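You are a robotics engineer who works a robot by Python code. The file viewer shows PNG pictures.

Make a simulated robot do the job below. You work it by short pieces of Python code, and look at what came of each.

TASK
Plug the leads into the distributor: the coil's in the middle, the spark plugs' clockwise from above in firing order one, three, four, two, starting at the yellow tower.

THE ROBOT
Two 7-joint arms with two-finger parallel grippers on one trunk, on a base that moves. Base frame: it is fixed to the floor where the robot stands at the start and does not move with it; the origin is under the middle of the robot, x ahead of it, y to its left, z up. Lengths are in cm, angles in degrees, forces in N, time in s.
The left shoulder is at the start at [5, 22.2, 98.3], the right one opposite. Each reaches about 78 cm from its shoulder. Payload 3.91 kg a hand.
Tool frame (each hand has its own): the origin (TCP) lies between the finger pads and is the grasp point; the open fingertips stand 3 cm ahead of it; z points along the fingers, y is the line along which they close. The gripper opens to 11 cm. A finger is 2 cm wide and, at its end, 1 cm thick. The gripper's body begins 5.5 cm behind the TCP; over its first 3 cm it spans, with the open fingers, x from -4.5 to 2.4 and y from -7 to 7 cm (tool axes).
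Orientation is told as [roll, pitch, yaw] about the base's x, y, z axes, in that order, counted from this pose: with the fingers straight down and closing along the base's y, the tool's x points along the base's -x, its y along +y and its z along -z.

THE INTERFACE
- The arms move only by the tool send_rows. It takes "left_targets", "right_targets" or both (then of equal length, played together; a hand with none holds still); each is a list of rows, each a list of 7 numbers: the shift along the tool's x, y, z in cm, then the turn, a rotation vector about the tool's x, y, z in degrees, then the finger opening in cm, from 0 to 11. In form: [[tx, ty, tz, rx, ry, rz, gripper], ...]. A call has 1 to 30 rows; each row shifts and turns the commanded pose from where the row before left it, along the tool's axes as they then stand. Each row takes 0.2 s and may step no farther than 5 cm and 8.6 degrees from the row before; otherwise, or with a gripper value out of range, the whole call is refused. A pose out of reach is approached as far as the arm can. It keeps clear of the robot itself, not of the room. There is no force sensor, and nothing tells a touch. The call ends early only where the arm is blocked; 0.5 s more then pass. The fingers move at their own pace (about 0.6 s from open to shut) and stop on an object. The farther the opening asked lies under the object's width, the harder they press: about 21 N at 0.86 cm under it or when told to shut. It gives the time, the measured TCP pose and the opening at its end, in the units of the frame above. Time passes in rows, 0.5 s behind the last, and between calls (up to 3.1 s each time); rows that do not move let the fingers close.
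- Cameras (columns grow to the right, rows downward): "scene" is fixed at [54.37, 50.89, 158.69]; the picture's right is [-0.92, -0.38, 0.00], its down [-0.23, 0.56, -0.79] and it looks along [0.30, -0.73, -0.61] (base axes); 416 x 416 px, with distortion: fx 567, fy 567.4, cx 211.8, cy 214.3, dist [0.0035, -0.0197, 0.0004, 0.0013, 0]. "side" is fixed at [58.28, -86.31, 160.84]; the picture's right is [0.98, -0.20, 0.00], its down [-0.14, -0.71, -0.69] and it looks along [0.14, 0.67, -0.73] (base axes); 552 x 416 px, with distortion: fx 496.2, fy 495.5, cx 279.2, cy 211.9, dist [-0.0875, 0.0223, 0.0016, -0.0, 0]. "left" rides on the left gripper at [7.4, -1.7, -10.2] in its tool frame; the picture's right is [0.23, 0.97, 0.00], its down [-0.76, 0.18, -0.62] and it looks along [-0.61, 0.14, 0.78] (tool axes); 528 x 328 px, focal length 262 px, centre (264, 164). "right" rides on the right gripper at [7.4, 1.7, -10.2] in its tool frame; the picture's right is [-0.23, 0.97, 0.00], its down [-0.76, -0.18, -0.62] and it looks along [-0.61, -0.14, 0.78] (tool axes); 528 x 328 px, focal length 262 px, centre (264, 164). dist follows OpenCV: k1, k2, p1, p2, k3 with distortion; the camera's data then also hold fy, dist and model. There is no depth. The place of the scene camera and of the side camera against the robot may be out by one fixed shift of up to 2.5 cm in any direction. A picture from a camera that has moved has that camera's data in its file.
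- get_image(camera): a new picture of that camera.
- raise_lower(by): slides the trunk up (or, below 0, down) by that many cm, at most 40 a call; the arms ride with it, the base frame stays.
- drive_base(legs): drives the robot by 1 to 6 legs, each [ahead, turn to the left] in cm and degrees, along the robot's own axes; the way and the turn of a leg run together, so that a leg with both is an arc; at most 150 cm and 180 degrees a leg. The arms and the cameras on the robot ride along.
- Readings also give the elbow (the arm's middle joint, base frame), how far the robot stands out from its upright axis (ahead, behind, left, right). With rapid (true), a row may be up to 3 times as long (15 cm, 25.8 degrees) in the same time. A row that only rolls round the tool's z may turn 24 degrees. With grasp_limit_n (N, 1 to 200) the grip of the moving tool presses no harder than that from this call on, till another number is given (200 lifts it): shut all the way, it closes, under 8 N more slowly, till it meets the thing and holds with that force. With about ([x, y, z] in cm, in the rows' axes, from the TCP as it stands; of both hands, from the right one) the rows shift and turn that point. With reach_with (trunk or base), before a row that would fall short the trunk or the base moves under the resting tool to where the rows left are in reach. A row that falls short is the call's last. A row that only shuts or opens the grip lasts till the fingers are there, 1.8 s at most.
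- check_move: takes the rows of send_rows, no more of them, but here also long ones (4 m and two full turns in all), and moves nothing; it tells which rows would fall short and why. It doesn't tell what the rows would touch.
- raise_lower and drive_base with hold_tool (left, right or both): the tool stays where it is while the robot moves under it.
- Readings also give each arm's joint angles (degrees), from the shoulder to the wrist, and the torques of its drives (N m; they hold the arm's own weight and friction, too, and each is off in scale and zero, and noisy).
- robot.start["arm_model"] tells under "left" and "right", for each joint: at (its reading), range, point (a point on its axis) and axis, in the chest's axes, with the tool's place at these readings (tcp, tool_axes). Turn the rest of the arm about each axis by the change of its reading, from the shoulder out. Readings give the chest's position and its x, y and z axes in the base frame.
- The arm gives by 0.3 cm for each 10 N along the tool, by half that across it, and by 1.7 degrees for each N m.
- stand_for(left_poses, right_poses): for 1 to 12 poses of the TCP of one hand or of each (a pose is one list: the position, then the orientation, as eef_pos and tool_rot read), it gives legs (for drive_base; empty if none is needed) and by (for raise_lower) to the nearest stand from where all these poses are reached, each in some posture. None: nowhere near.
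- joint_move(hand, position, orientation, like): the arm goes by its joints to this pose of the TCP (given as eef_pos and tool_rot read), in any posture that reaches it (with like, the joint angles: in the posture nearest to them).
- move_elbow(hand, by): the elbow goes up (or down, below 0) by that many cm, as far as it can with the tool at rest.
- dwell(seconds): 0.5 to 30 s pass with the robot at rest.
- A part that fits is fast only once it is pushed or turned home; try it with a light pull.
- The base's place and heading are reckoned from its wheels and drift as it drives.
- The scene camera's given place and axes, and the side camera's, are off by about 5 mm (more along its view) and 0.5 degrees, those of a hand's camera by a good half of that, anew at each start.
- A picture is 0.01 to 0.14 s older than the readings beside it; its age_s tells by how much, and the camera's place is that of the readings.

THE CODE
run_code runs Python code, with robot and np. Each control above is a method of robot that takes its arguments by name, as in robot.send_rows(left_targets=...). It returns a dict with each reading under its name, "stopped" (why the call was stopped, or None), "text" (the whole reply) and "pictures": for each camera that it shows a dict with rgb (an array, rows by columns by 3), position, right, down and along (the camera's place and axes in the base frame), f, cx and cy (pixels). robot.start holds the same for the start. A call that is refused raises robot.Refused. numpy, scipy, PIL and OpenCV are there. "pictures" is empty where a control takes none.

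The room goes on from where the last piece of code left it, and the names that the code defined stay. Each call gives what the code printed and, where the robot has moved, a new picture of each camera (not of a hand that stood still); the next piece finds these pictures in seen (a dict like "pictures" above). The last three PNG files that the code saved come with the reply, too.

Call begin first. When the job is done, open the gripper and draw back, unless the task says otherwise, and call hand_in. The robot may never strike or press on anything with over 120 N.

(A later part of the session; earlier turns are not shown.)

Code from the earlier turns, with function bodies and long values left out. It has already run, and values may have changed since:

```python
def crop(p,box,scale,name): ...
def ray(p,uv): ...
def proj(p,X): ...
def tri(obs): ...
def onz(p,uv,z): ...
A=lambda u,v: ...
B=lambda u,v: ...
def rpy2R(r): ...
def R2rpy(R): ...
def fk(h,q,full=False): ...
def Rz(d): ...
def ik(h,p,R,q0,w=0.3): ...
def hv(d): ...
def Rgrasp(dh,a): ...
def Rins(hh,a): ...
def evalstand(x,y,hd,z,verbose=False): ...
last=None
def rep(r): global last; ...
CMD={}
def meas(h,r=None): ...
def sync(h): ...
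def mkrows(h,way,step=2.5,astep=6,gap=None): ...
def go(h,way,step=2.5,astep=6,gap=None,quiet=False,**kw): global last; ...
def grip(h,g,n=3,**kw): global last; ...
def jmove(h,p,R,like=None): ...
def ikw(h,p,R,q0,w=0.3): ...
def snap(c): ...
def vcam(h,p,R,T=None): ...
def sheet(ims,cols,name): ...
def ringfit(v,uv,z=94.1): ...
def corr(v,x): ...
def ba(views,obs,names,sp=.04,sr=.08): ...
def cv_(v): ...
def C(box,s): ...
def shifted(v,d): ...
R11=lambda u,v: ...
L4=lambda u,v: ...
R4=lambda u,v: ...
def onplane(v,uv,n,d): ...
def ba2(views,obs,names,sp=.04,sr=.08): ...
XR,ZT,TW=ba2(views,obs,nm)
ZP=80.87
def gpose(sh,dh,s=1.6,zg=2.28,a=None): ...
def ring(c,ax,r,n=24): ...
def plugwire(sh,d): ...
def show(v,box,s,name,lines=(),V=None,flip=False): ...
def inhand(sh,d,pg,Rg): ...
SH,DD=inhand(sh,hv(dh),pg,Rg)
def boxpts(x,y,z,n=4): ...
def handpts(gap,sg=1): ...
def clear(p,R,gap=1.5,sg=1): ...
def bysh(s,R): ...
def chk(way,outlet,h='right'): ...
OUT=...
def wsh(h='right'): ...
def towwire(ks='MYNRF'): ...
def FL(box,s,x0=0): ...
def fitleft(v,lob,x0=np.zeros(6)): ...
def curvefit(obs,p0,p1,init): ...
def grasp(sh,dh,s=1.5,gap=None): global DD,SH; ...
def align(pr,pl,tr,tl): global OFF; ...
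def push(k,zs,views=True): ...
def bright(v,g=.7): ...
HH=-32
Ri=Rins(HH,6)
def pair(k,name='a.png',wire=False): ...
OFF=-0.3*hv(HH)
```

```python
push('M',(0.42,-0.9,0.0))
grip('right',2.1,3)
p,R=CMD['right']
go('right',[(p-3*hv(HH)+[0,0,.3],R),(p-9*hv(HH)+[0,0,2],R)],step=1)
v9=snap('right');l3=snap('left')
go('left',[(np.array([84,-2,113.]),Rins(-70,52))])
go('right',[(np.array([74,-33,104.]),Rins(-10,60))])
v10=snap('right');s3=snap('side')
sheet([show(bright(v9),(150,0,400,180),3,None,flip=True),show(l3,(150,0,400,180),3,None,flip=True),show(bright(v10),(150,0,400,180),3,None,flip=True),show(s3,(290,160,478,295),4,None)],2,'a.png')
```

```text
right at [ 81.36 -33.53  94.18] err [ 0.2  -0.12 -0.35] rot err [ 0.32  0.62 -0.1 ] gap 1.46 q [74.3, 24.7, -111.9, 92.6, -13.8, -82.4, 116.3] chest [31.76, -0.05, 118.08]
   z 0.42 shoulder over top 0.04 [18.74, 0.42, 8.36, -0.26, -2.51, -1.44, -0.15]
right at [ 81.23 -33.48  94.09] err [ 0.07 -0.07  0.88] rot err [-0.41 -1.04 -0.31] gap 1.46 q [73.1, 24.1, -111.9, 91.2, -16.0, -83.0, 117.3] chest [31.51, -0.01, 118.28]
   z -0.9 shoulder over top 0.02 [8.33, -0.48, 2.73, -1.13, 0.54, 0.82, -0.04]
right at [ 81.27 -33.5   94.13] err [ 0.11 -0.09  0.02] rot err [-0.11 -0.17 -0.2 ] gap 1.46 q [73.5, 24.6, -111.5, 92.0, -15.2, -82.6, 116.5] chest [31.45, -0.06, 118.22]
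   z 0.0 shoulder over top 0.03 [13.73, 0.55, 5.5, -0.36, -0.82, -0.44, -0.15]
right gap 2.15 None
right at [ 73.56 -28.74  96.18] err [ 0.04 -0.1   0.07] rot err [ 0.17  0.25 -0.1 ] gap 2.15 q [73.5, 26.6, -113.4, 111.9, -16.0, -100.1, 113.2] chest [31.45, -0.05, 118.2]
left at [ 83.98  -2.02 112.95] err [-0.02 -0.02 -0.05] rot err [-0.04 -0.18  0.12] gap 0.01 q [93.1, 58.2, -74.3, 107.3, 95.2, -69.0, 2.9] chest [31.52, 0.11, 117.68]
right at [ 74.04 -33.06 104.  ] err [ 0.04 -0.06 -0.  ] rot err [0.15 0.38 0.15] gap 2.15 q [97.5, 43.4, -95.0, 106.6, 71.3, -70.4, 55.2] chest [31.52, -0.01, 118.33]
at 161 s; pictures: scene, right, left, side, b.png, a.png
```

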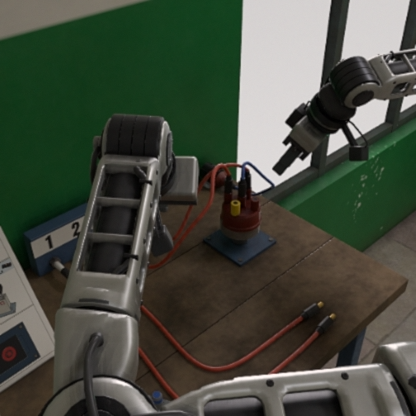

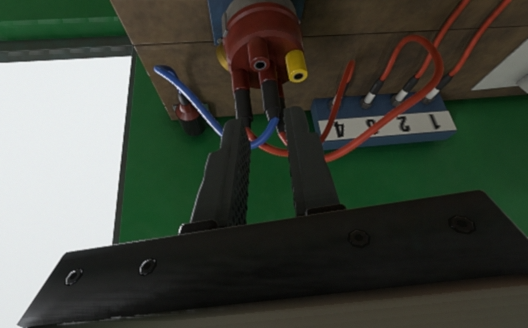

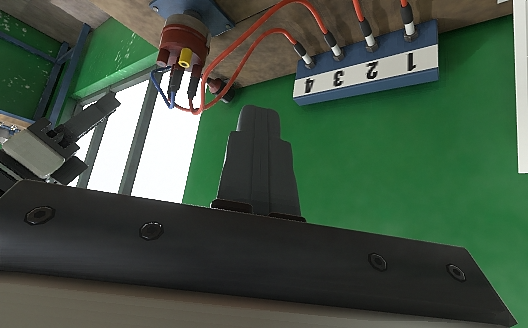

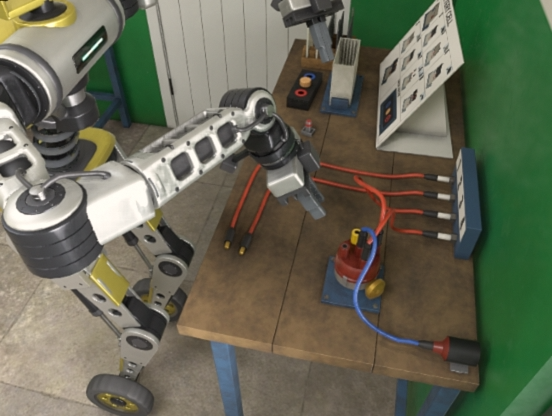

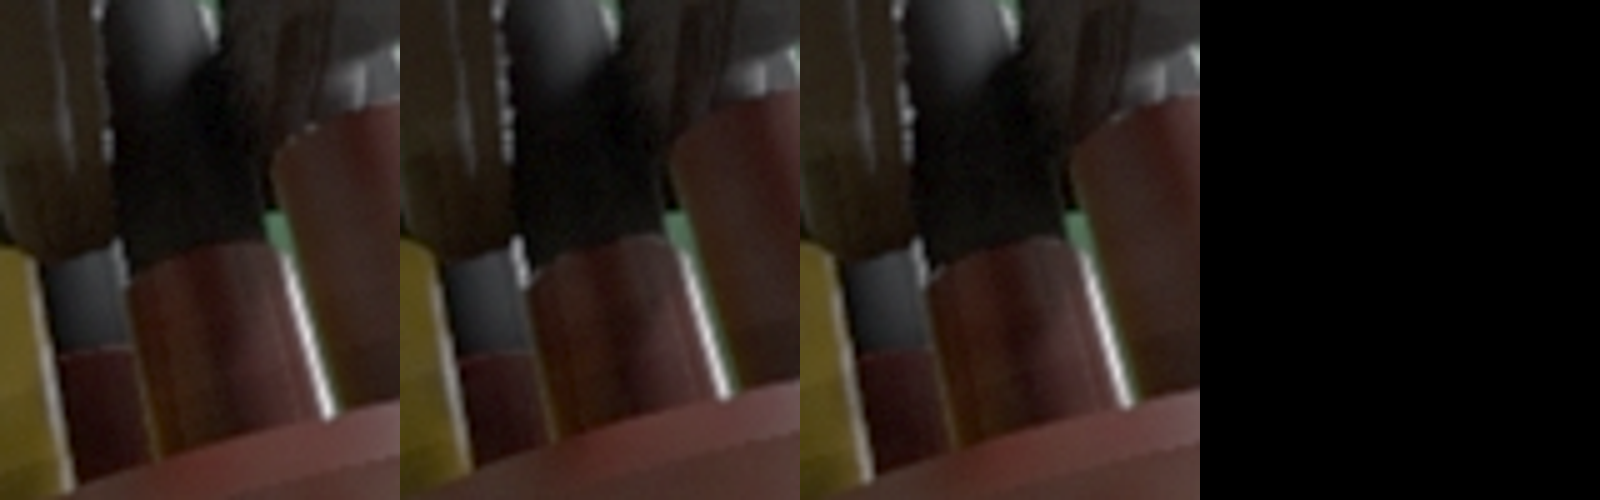

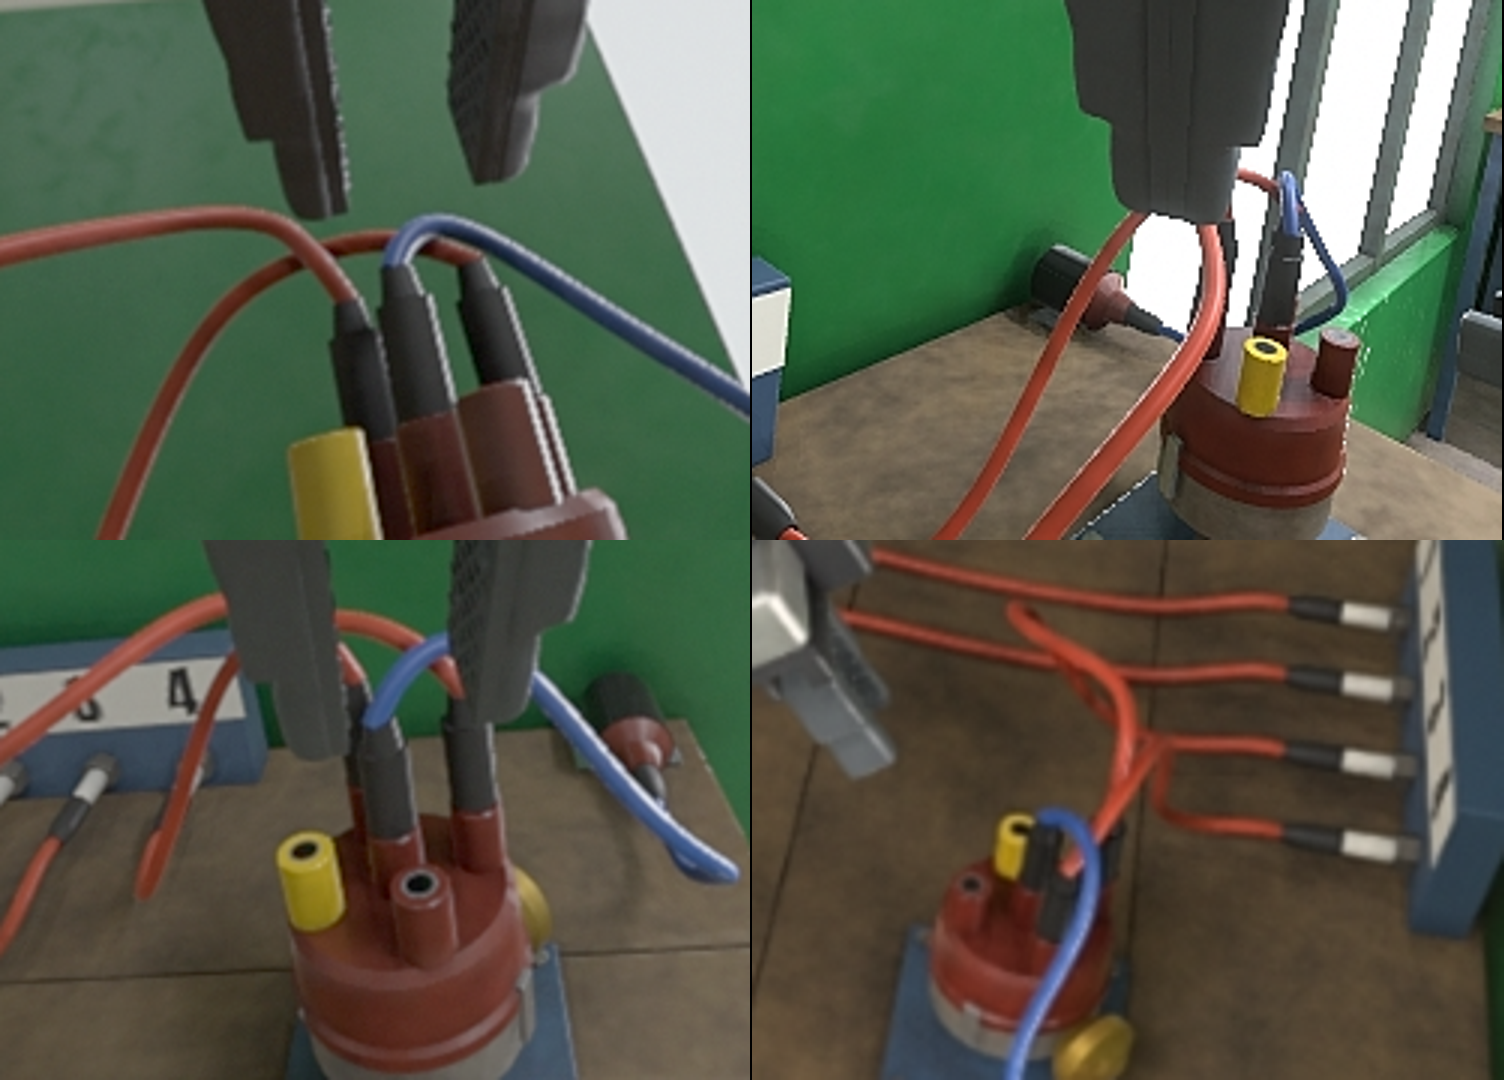

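```python
AG=15;sh=np.array([61.0,-20.0,ZP]);dh=-109
pg,Rg=gpose(sh,dh,1.5)
go('right',[(np.array([66,-27,100.]),Rgrasp(-140,0)),(pg+[1,2,6],Rg)],gap=4.5)
v1=snap('right')
show(v1,(150,0,350,200),5,'a.png',plugwire(sh,hv(dh)));
```

```text
right at [ 62.89 -16.1   89.22] err [ 0.21 -0.08  0.15] rot err [ 0.19  0.24 -0.18] gap 4.54 q [88.4, 9.9, -108.7, 102.5, 84.6, -86.7, 0.5] chest [31.54, -0.08, 118.02]
at 164 s; pictures: scene, right, side, a.png
```

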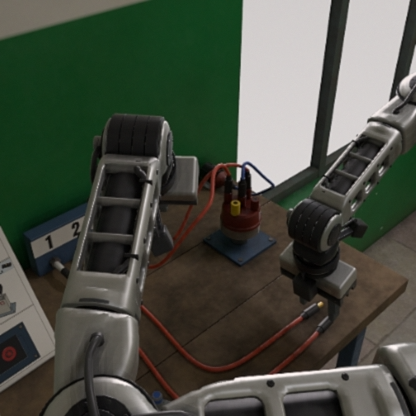

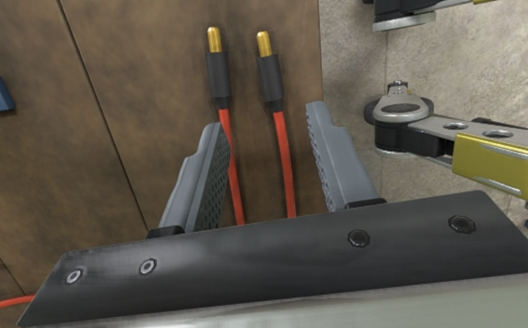

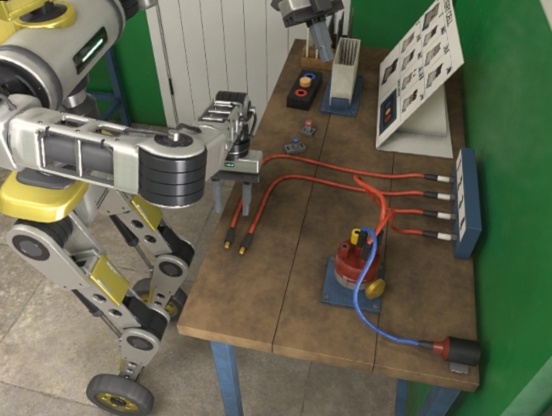

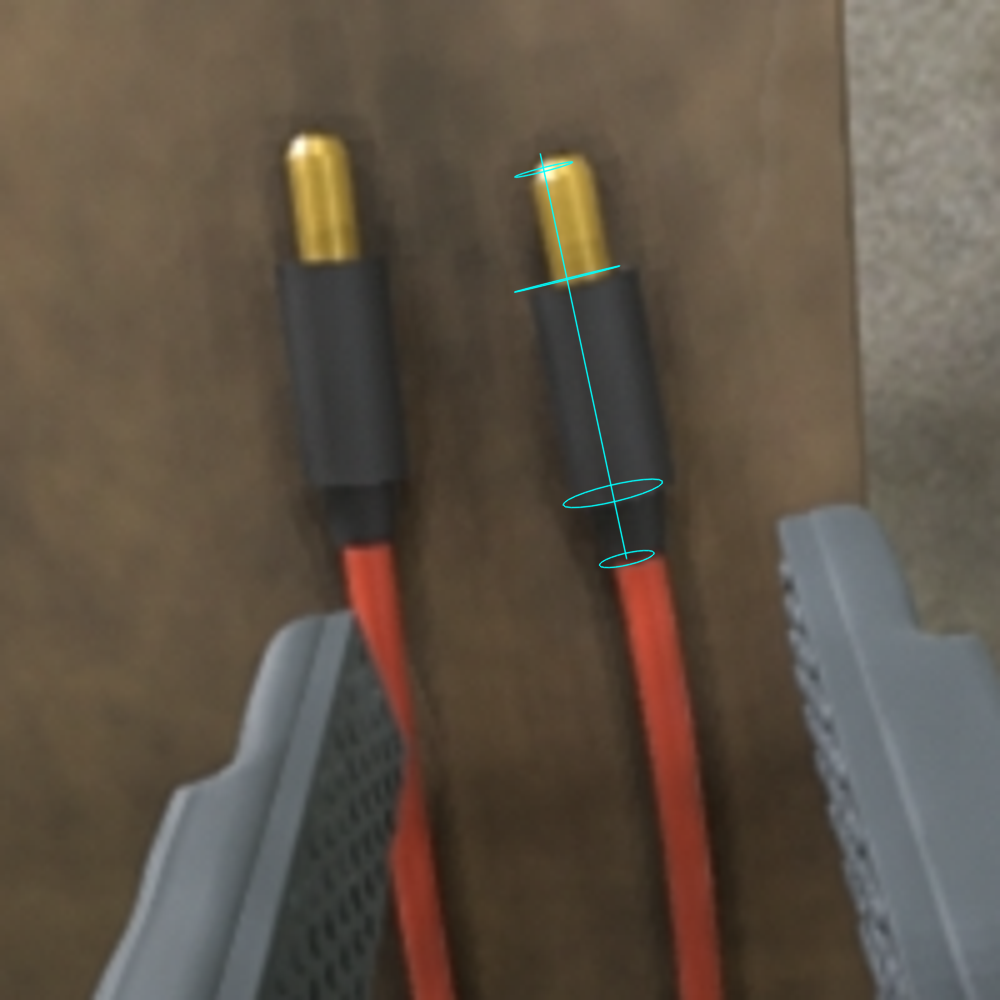

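```python
h_=C((150,0),5);V=cv_(v1)
def plugpose(t,s,b):
    t_,s_,b_=[onz(V,h_(*q),ZP) for q in(t,s,b)];d=float(np.degrees(np.arctan2(*(t_-b_)[1::-1])));print(t_,s_,b_,d);return s_,d
sh1,dh1=plugpose((559,156),(584,279),(640,558));sh2,dh2=plugpose((314,135),(331,262),(367,545))
pg,Rg=gpose(sh1,dh1,1.5);print('spacing',(sh2-sh1)@Rg[:,1])
go('right',[(pg+[0,0,4],Rg),(pg+[0,0,1.5],Rg)],step=1.2,gap=2.6)
v3=snap('right')
show(v3,(190,40,350,200),6,'a.png',plugwire(sh1,hv(dh1)));
```

```text
[ 60.28 -21.35  80.87] [ 60.8  -19.87  80.87] [ 62.12 -16.12  80.87] -109.41337573529775
[ 62.95 -23.32  80.87] [ 63.68 -21.92  80.87] [ 65.55 -18.43  80.87] -118.0918066759685
spacing -3.404016385969629
right at [ 61.6  -17.94  84.62] err [ 0.11 -0.04  0.05] rot err [ 0.32  0.3  -0.19] gap 2.56 q [84.0, 12.6, -112.9, 102.8, 78.8, -82.9, 0.9] chest [31.54, -0.08, 118.02]
at 166 s; pictures: scene, right, side, a.png
```

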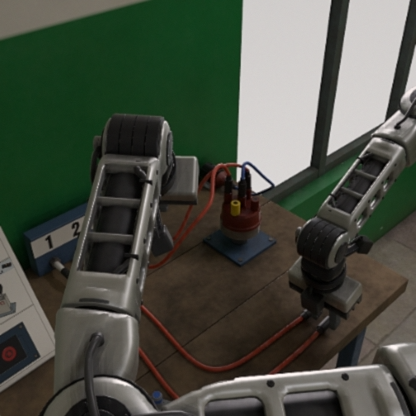

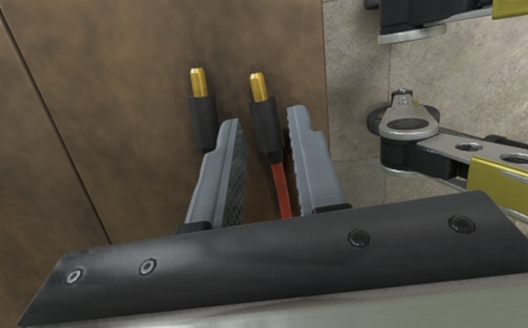

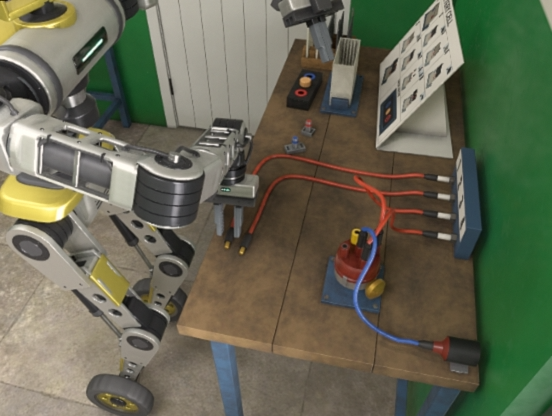

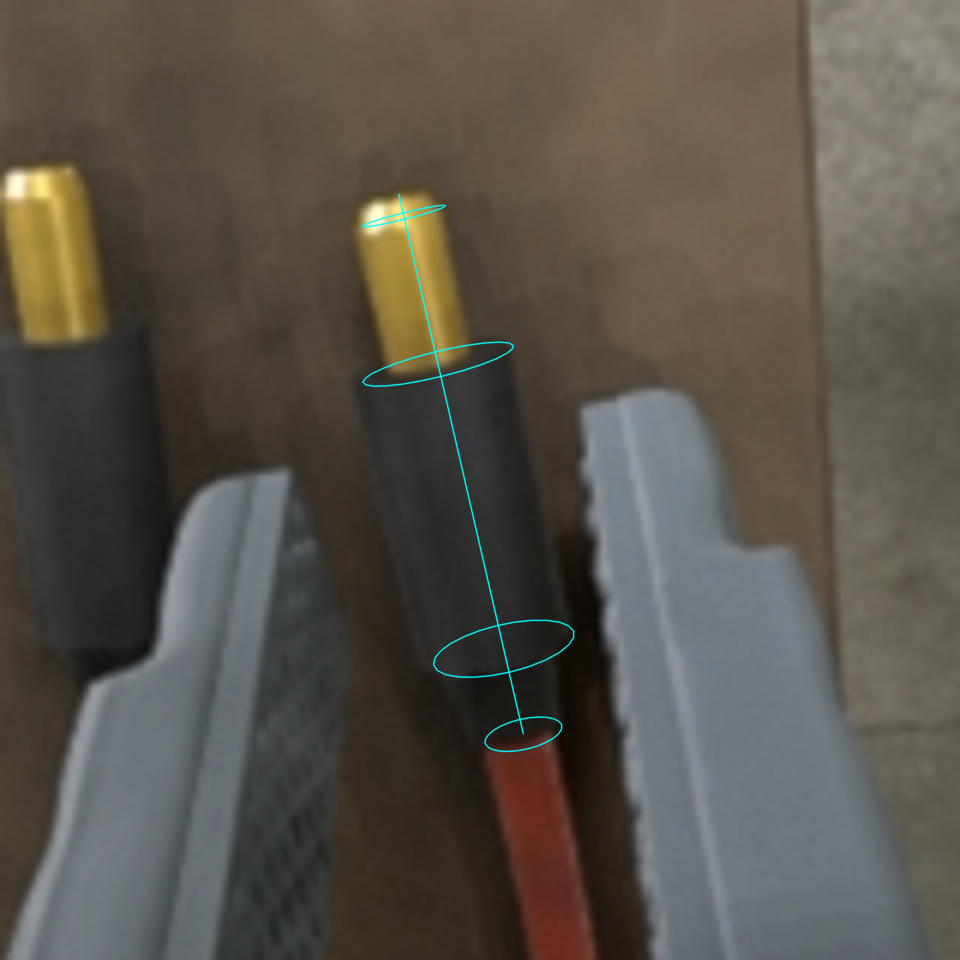

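```python
grasp(sh1,dh1)
HH=-28;Ri=Rins(HH,15)
way=[bysh((63,-23,90),Rgrasp(-125,5)),bysh((69,-27,94),Rins(20,60)),bysh((75,-28.5,95.2),Rins(-15,28)),bysh(TW['Y']-4.5*hv(HH)+[0,0,2.4],Ri)]
chk(way,OUT[1])
```

```text
right at [ 61.4  -17.72  83.26] err [-0.09  0.18  0.19] rot err [ 0.32  0.3  -0.19] gap 2.56 q [82.1, 11.9, -113.9, 101.2, 77.2, -81.8, 0.9] chest [31.55, -0.07, 118.01]
right gap 1.93 None
right gap 1.42 None
right at [ 61.52 -17.65  86.19] err [0.03 0.25 0.12] rot err [ 0.22  0.33 -0.19] gap 1.42 q [85.1, 13.0, -111.2, 104.1, 80.1, -84.6, 1.1] chest [31.54, -0.08, 118.01]
[ 61.5 -20.9  85.9] span 45.3 {'fing': (19.1, 5.2), 'body': (14.6, 12.5), 'cam': (20.4, 16.8), 'wrist': (19.5, 20.7)}
[ 62.2 -22.   87.9] span 44.7 {'fing': (17.8, 7.4), 'body': (13.7, 15.0), 'cam': (19.9, 18.8), 'wrist': (19.5, 23.3)}
[ 63. -23.  90.] span 44.3 {'fing': (16.5, 9.6), 'body': (13.1, 17.5), 'cam': (19.8, 20.7), 'wrist': (19.7, 25.9)}
[ 64.1 -23.8  90.7] span 43.5 {'fing': (15.0, 10.5), 'body': (12.4, 18.5), 'cam': (19.7, 20.8), 'wrist': (19.8, 27.0)}
[ 65.3 -24.6  91.5] span 42.9 {'fing': (13.7, 11.3), 'body': (12.0, 18.9), 'cam': (19.7, 20.2), 'wrist': (20.1, 27.0)}
[ 66.5 -25.3  92.3] span 42.4 {'fing': (12.1, 12.1), 'body': (12.1, 19.4), 'cam': (19.7, 19.6), 'wrist': (20.6, 26.9)}
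[ 67.7 -26.2  93.1] span 42.1 {'fing': (10.7, 13.1), 'body': (12.6, 19.9), 'cam': (19.6, 19.1), 'wrist': (21.3, 26.7)}
[ 69. -27.  94.] span 42.0 {'fing': (9.4, 14.0), 'body': (13.3, 20.4), 'cam': (19.5, 18.6), 'wrist': (22.1, 26.5)}
[ 70.5 -27.3  94.2] span 41.4 {'fing': (8.3, 14.3), 'body': (14.0, 19.7), 'cam': (19.2, 16.8), 'wrist': (22.7, 24.9)}
[ 72.1 -27.6  94.5] span 41.0 {'fing': (7.5, 14.6), 'body': (14.4, 19.0), 'cam': (18.7, 15.0), 'wrist': (23.0, 23.1)}
[ 73.6 -28.   94.8] span 40.7 {'fing': (6.8, 15.0), 'body': (14.4, 18.5), 'cam': (17.9, 13.4), 'wrist': (23.0, 21.4)}
[ 75.  -28.5  95.2] span 40.5 {'fing': (6.0, 15.4), 'body': (14.0, 17.6), 'cam': (16.9, 12.1), 'wrist': (22.5, 19.7)}
[ 77.3 -29.1  95. ] span 39.2 {'fing': (4.2, 15.2), 'body': (12.0, 16.0), 'cam': (14.7, 10.3), 'wrist': (20.5, 17.6)}
[ 79.6 -29.8  94.8] span 38.0 {'fing': (3.0, 15.0), 'body': (9.9, 14.6), 'cam': (12.4, 8.6), 'wrist': (18.4, 15.5)}
every row is in reach
at 170 s; pictures: scene, right, side, a.png
```

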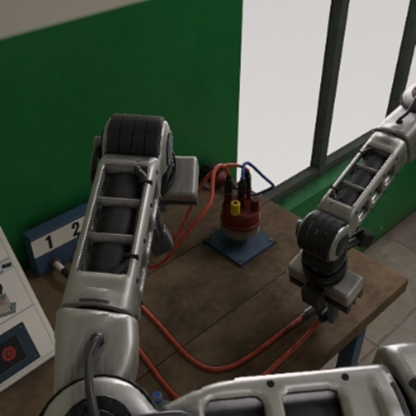

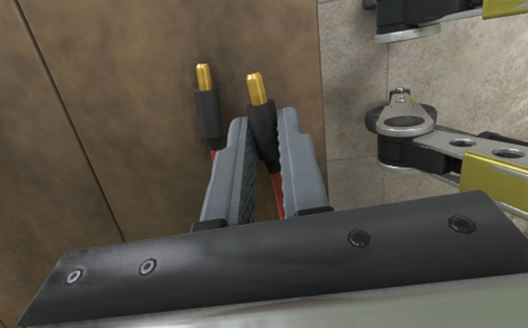

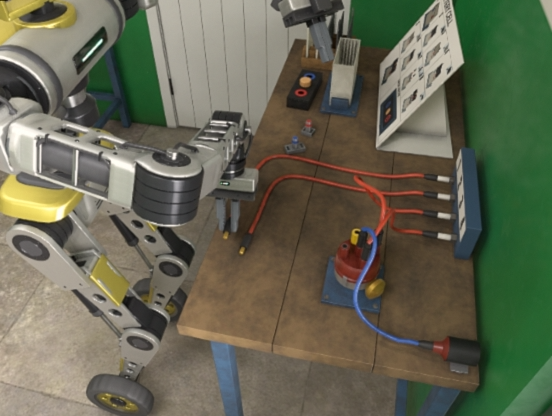

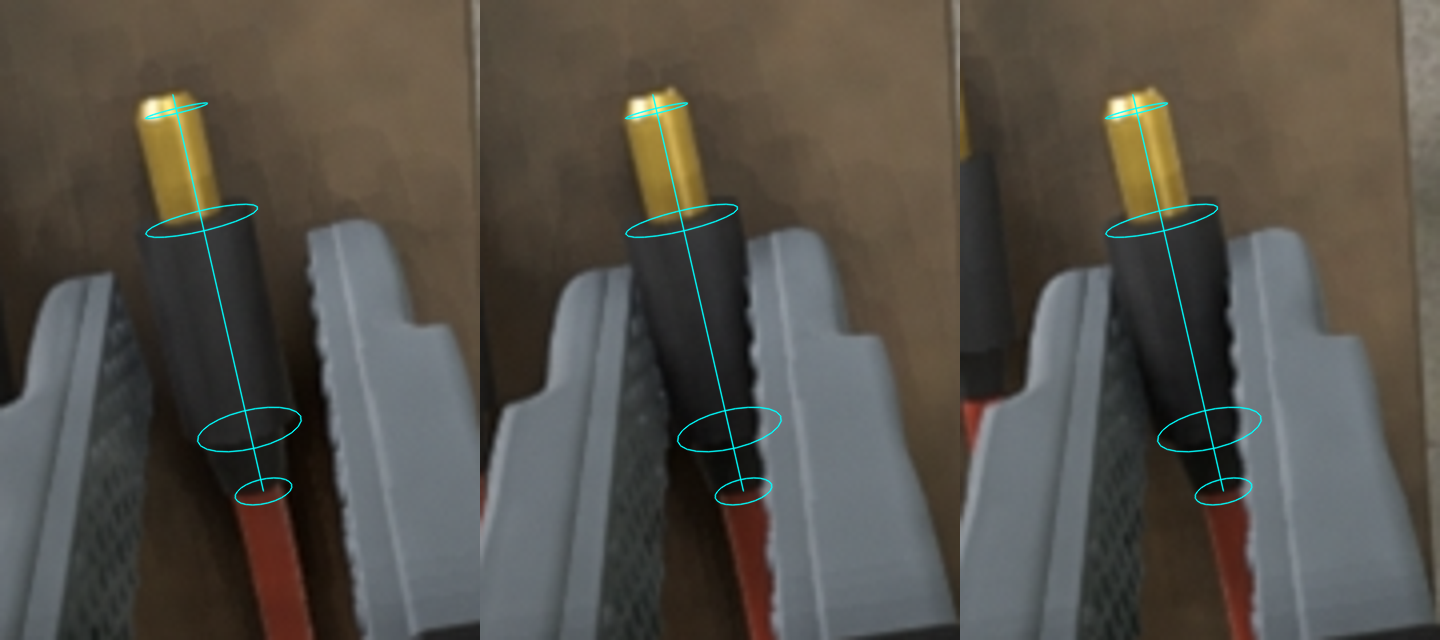

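```python
SH=SH+0.15*DD
go('right',way[:2],step=1.5,astep=5);sa=snap('side')
go('right',way[2:],step=1.5,astep=5);sb=snap('side')
sheet([show(s,(200,110,480,310),3,None) for s in(sa,sb)],2,'b.png')
```

```text
right at [ 68.95 -27.01  97.1 ] err [0.02 0.02 0.06] rot err [ 0.37  0.24 -0.25] gap 1.42 q [86.9, 49.0, -95.5, 118.2, 69.0, -57.9, 32.8] chest [31.53, -0.09, 117.98]
right at [ 77.72 -28.85  96.91] err [ 0.1  -0.11  0.05] rot err [ 0.    0.23 -0.39] gap 1.42 q [64.9, 29.3, -93.9, 108.0, -11.3, -85.4, 97.1] chest [31.56, -0.16, 118.46]
at 177 s; pictures: scene, right, side, b.png
```

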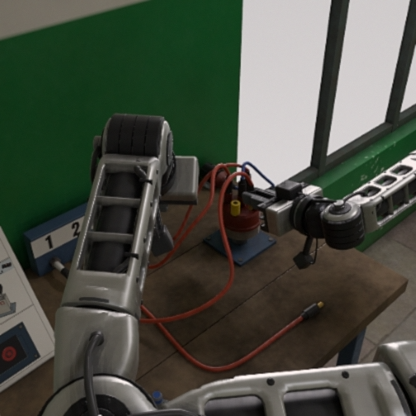

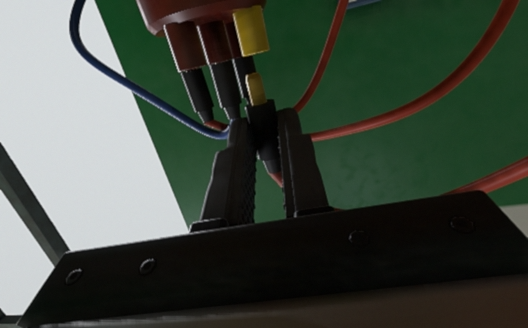

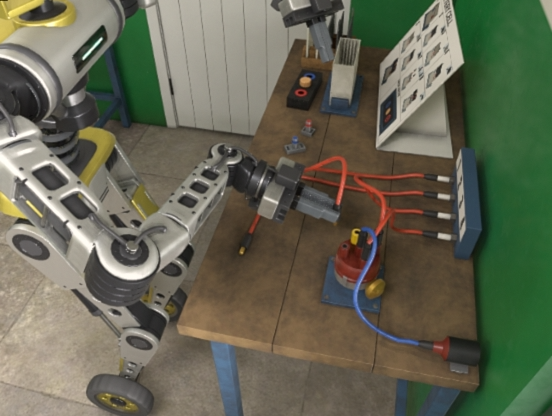

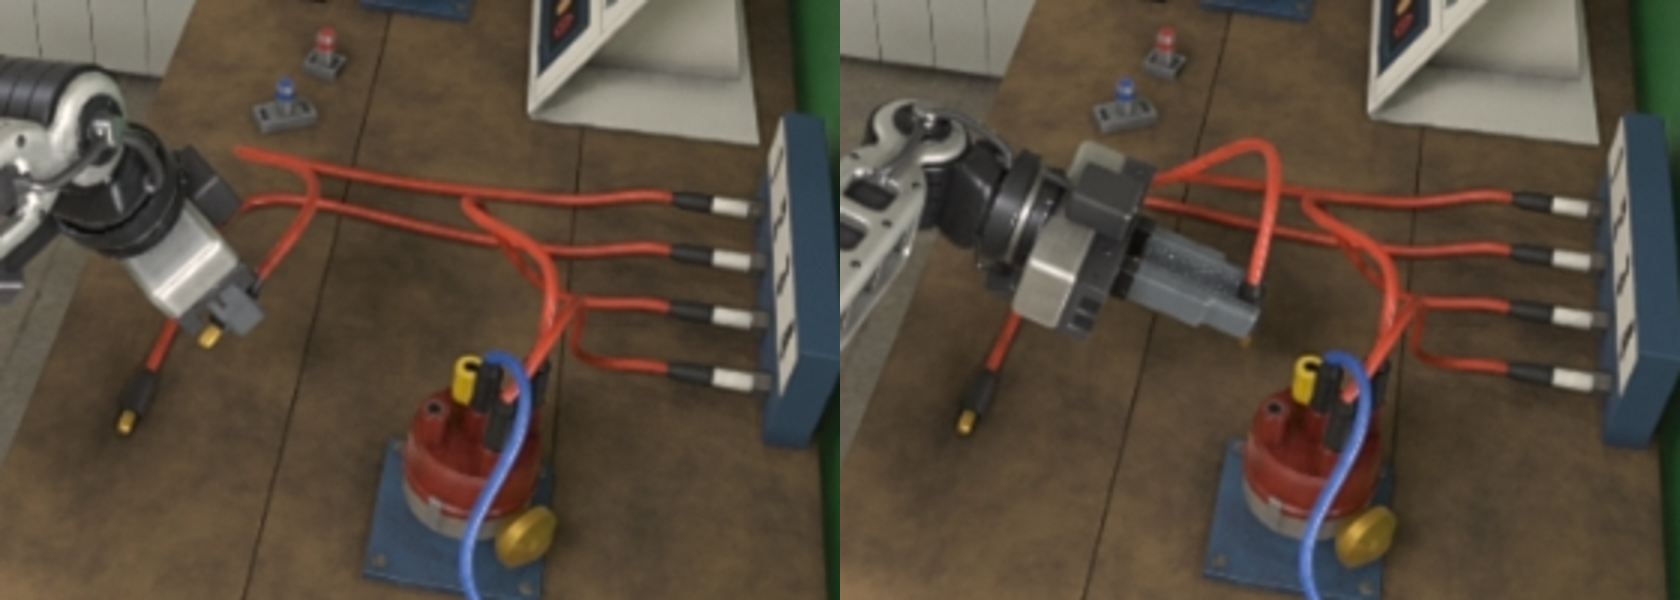

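```python
OFF=-0.2*hv(HH)
go('right',[bysh(TW['Y']+OFF+[0,0,1.85],Ri)],step=.5);print(last['right_joint torques'])
go('left',[(np.array([85.5,-12,106.5]),Rins(-88,46))])
VR,VL,fr,fl=pair('Y')
```

```text
right at [ 81.38 -30.65  96.47] err [-0.04  0.11  0.01] rot err [ 0.05  0.31 -0.09] gap 1.42 q [66.6, 27.7, -93.3, 98.9, -9.4, -77.6, 97.4] chest [31.58, -0.08, 118.39]
[12.96, -0.31, 5.96, 0.55, -1.03, -0.07, 0.02]
left at [ 85.48 -11.95 106.46] err [-0.02  0.05 -0.04] rot err [-0.    0.07 -0.07] gap 0.01 q [81.7, 42.2, -74.5, 90.5, 99.1, -58.4, -21.9] chest [31.57, -0.07, 118.39]
at 181 s; pictures: scene, right, left, side, a.png
```

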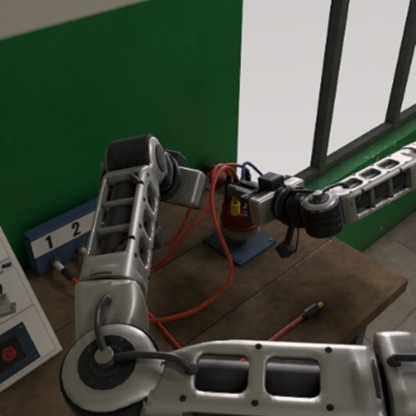

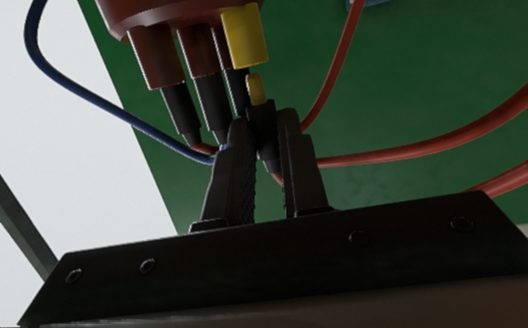

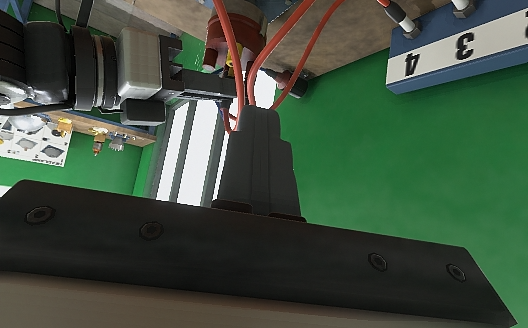

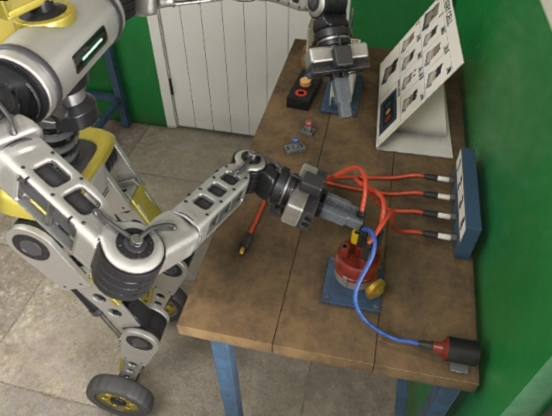

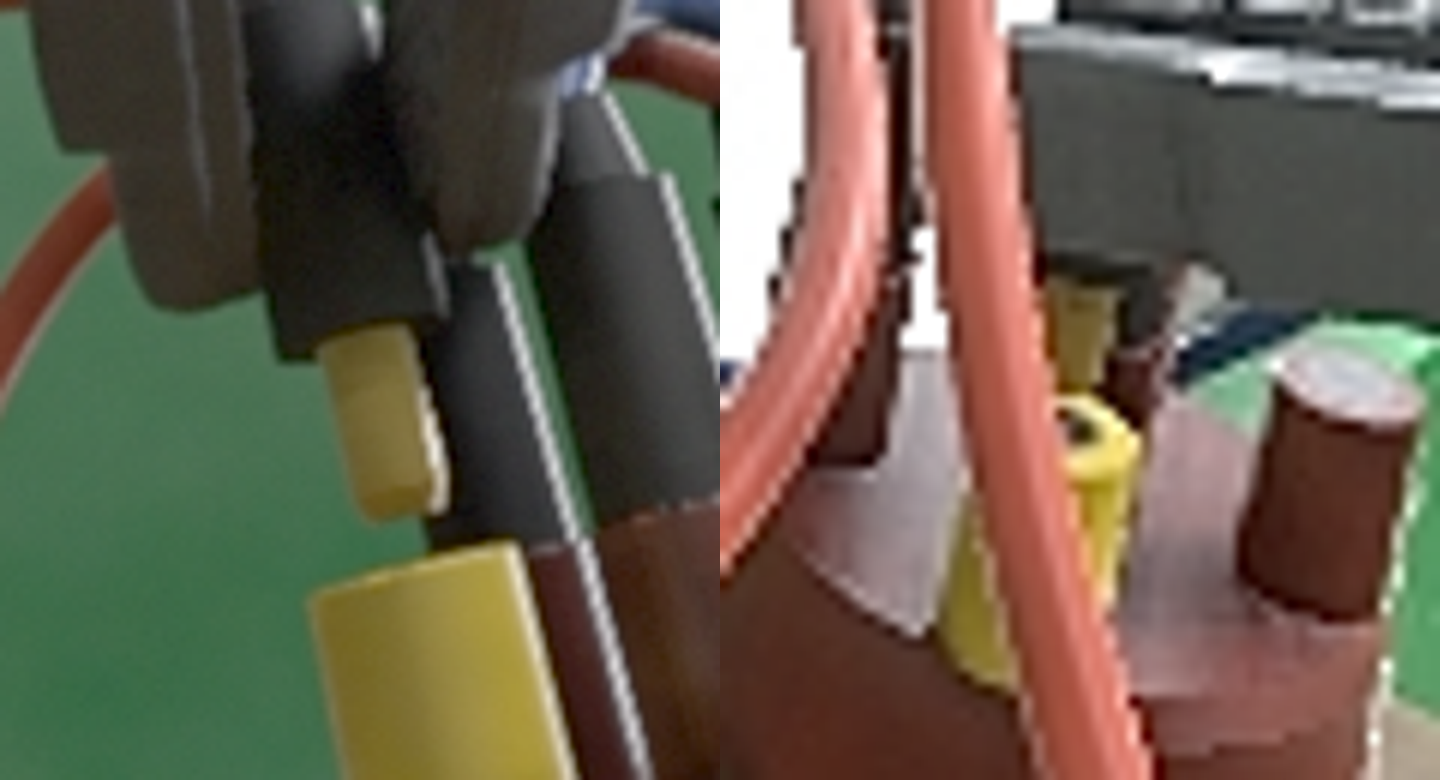

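```python
push('Y',(1.2,0.5))
VR,VL,fr,fl=pair('Y')
```

```text
right at [ 81.43 -30.79  95.88] err [ 0.01 -0.03  0.07] rot err [ 0.    0.23 -0.09] gap 1.42 q [65.9, 27.4, -93.4, 98.1, -10.3, -77.2, 97.9] chest [31.56, -0.07, 118.39]
   z 1.2 shoulder over top 1.26 [12.02, 0.47, 5.49, 0.42, -0.8, -0.05, 0.05]
right at [ 81.36 -30.77  95.14] err [-0.06 -0.01  0.03] rot err [ 0.    0.23 -0.09] gap 1.42 q [65.1, 27.3, -93.6, 97.6, -11.2, -76.8, 98.4] chest [31.54, -0.05, 118.39]
   z 0.5 shoulder over top 0.52 [11.32, 0.87, 5.0, -0.53, -0.64, -0.1, 0.05]
at 184 s; pictures: scene, right, side, b.png, a.png
```

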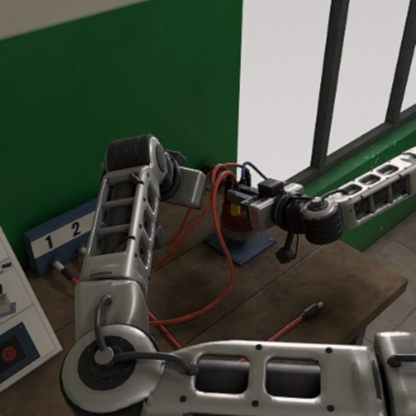

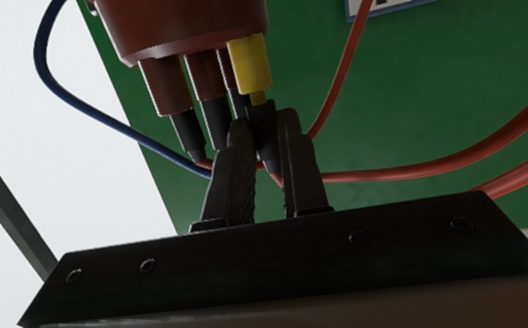

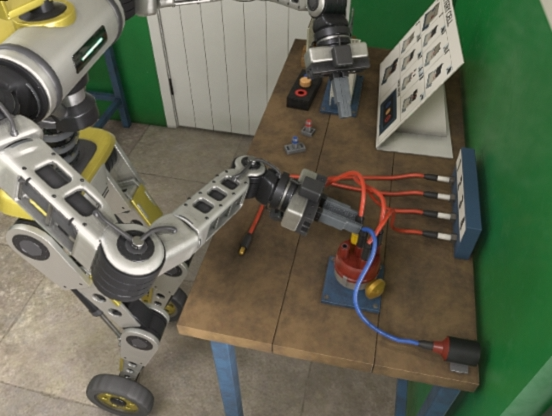

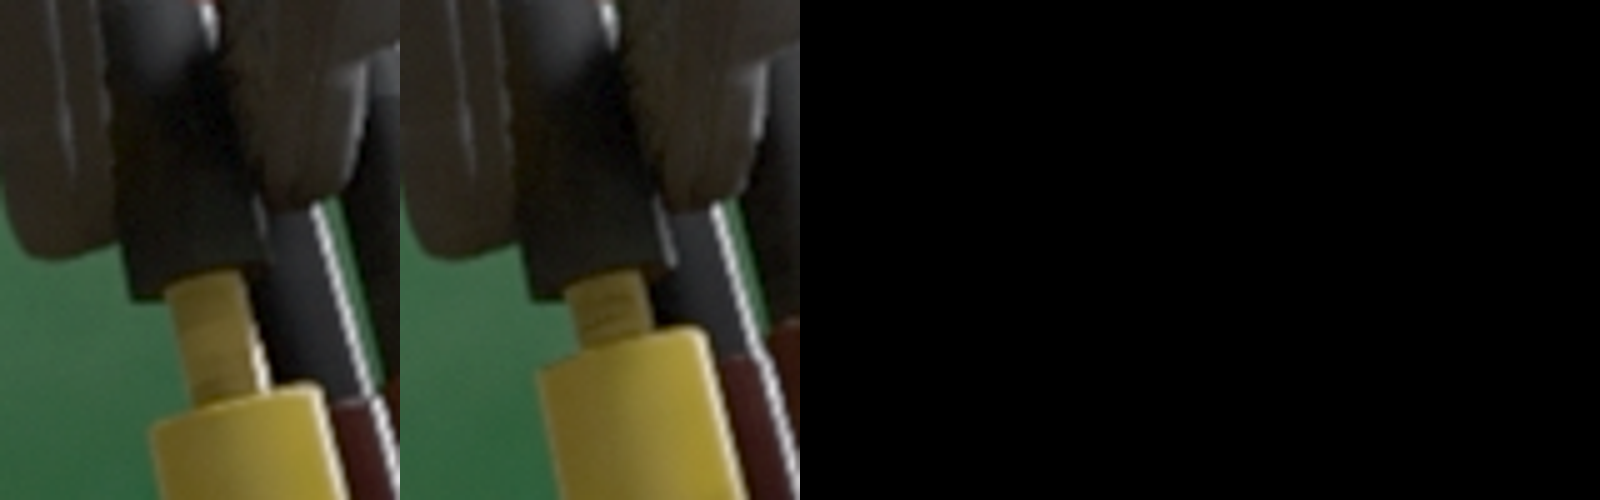

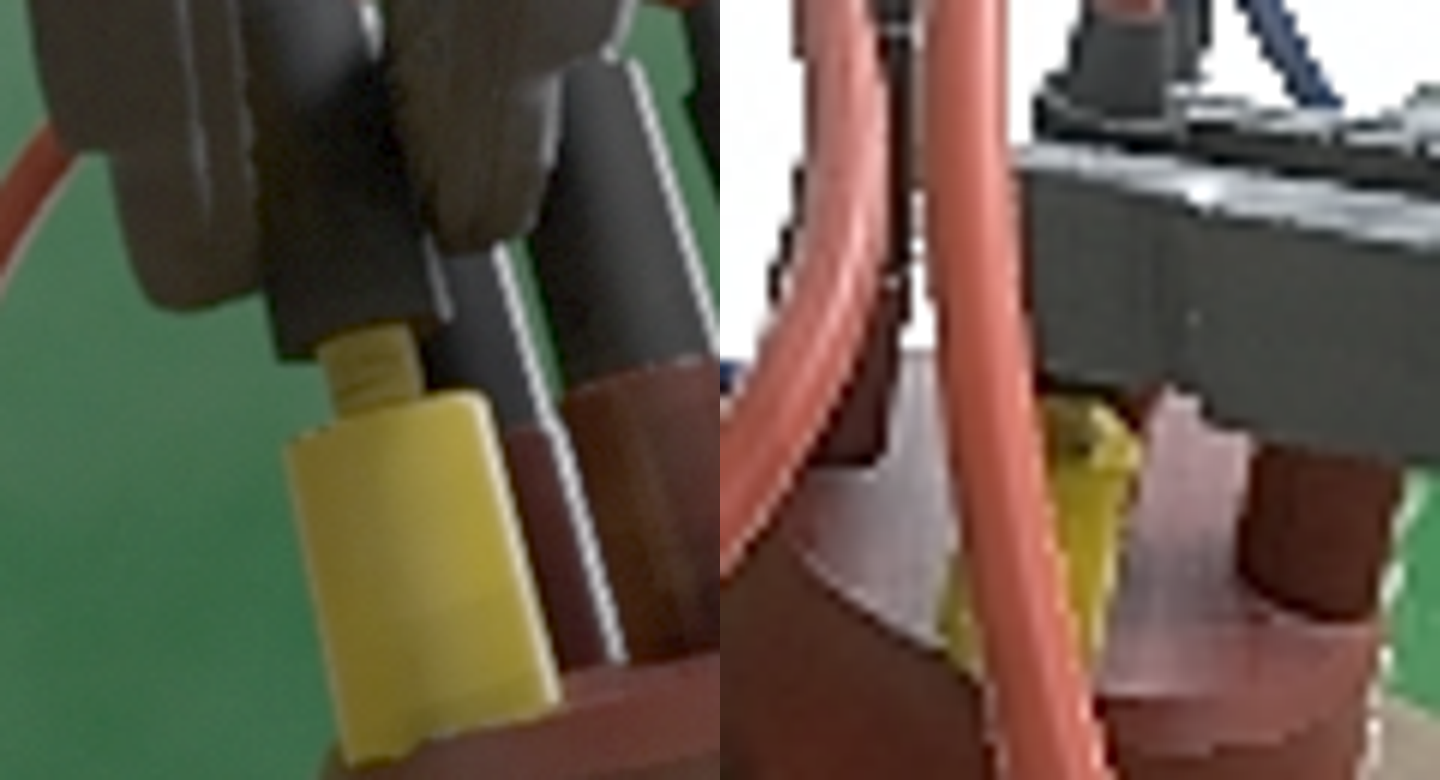

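```python
push('Y',(0.0,-0.5,-1.0,-1.35,-0.15,0.22,-1.0,-0.15))
```

```text
right at [ 81.44 -30.75  94.97] err [0.02 0.01 0.36] rot err [-0.09 -0.06  0.01] gap 1.42 q [64.7, 27.1, -93.7, 97.0, -11.8, -76.7, 98.7] chest [31.45, 0.02, 118.38]
   z 0.0 shoulder over top 0.36 [9.4, 0.25, 3.81, -1.1, 0.03, 0.14, 0.04]
right at [ 81.32 -30.72  94.87] err [-0.1   0.04  0.76] rot err [-0.26 -0.43 -0.3 ] gap 1.42 q [64.3, 26.9, -93.7, 96.7, -12.7, -76.7, 99.1] chest [31.41, 0.04, 118.38]
   z -0.5 shoulder over top 0.28 [6.87, -0.03, 2.09, -1.66, 0.9, 0.5, 0.1]
right at [ 81.27 -30.73  94.56] err [-0.15  0.03  0.95] rot err [-0.24 -0.66 -0.21] gap 1.42 q [63.8, 26.8, -93.8, 96.1, -13.4, -76.3, 99.6] chest [31.31, 0.08, 118.39]
   z -1.0 shoulder over top -0.02 [5.72, 0.15, 1.5, -1.82, 1.34, 0.59, 0.04]
right at [ 81.26 -30.72  94.54] err [-0.16  0.04  1.28] rot err [-0.36 -0.94 -0.22] gap 1.42 q [63.6, 26.7, -93.8, 95.9, -13.8, -76.4, 99.8] chest [31.26, 0.1, 118.39]
   z -1.35 shoulder over top -0.03 [3.69, 0.31, 0.17, -2.17, 2.0, 0.86, 0.09]
right at [ 81.31 -30.75  94.59] err [-0.11  0.01  0.13] rot err [-0.05  0.02 -0.09] gap 1.42 q [64.9, 26.9, -94.6, 96.6, -11.9, -76.6, 99.7] chest [31.57, 0.04, 118.37]
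   z -0.15 shoulder over top -0.02 [12.55, 0.85, 5.65, 0.13, -0.52, 0.07, -0.05]
right at [ 81.36 -30.7   94.45] err [-0.06  0.06 -0.38] rot err [ 0.19  0.58 -0.09] gap 1.42 q [65.1, 27.0, -94.4, 96.8, -11.1, -76.4, 99.1] chest [31.62, 0.02, 118.37]
   z 0.22 shoulder over top -0.18 [16.4, 0.71, 7.93, 0.65, -1.89, -0.54, -0.06]
right at [ 81.39 -30.79  94.45] err [-0.03 -0.03  0.84] rot err [-0.28 -0.53 -0.2 ] gap 1.42 q [64.2, 26.7, -94.3, 96.0, -13.0, -76.5, 99.9] chest [31.32, 0.05, 118.39]
   z -1.0 shoulder over top -0.14 [7.03, 0.38, 2.62, -2.01, 0.84, 0.55, 0.1]
right at [ 81.43 -30.81  94.49] err [ 0.01 -0.05  0.03] rot err [ 0.05  0.2  -0.09] gap 1.42 q [64.4, 26.9, -94.0, 96.6, -12.0, -76.5, 99.2] chest [31.52, -0.09, 118.5]
   z -0.15 shoulder over top -0.13 [13.8, 0.7, 6.14, -0.13, -0.95, -0.08, -0.04]
at 192 s; pictures: scene, right, side, b.png
```

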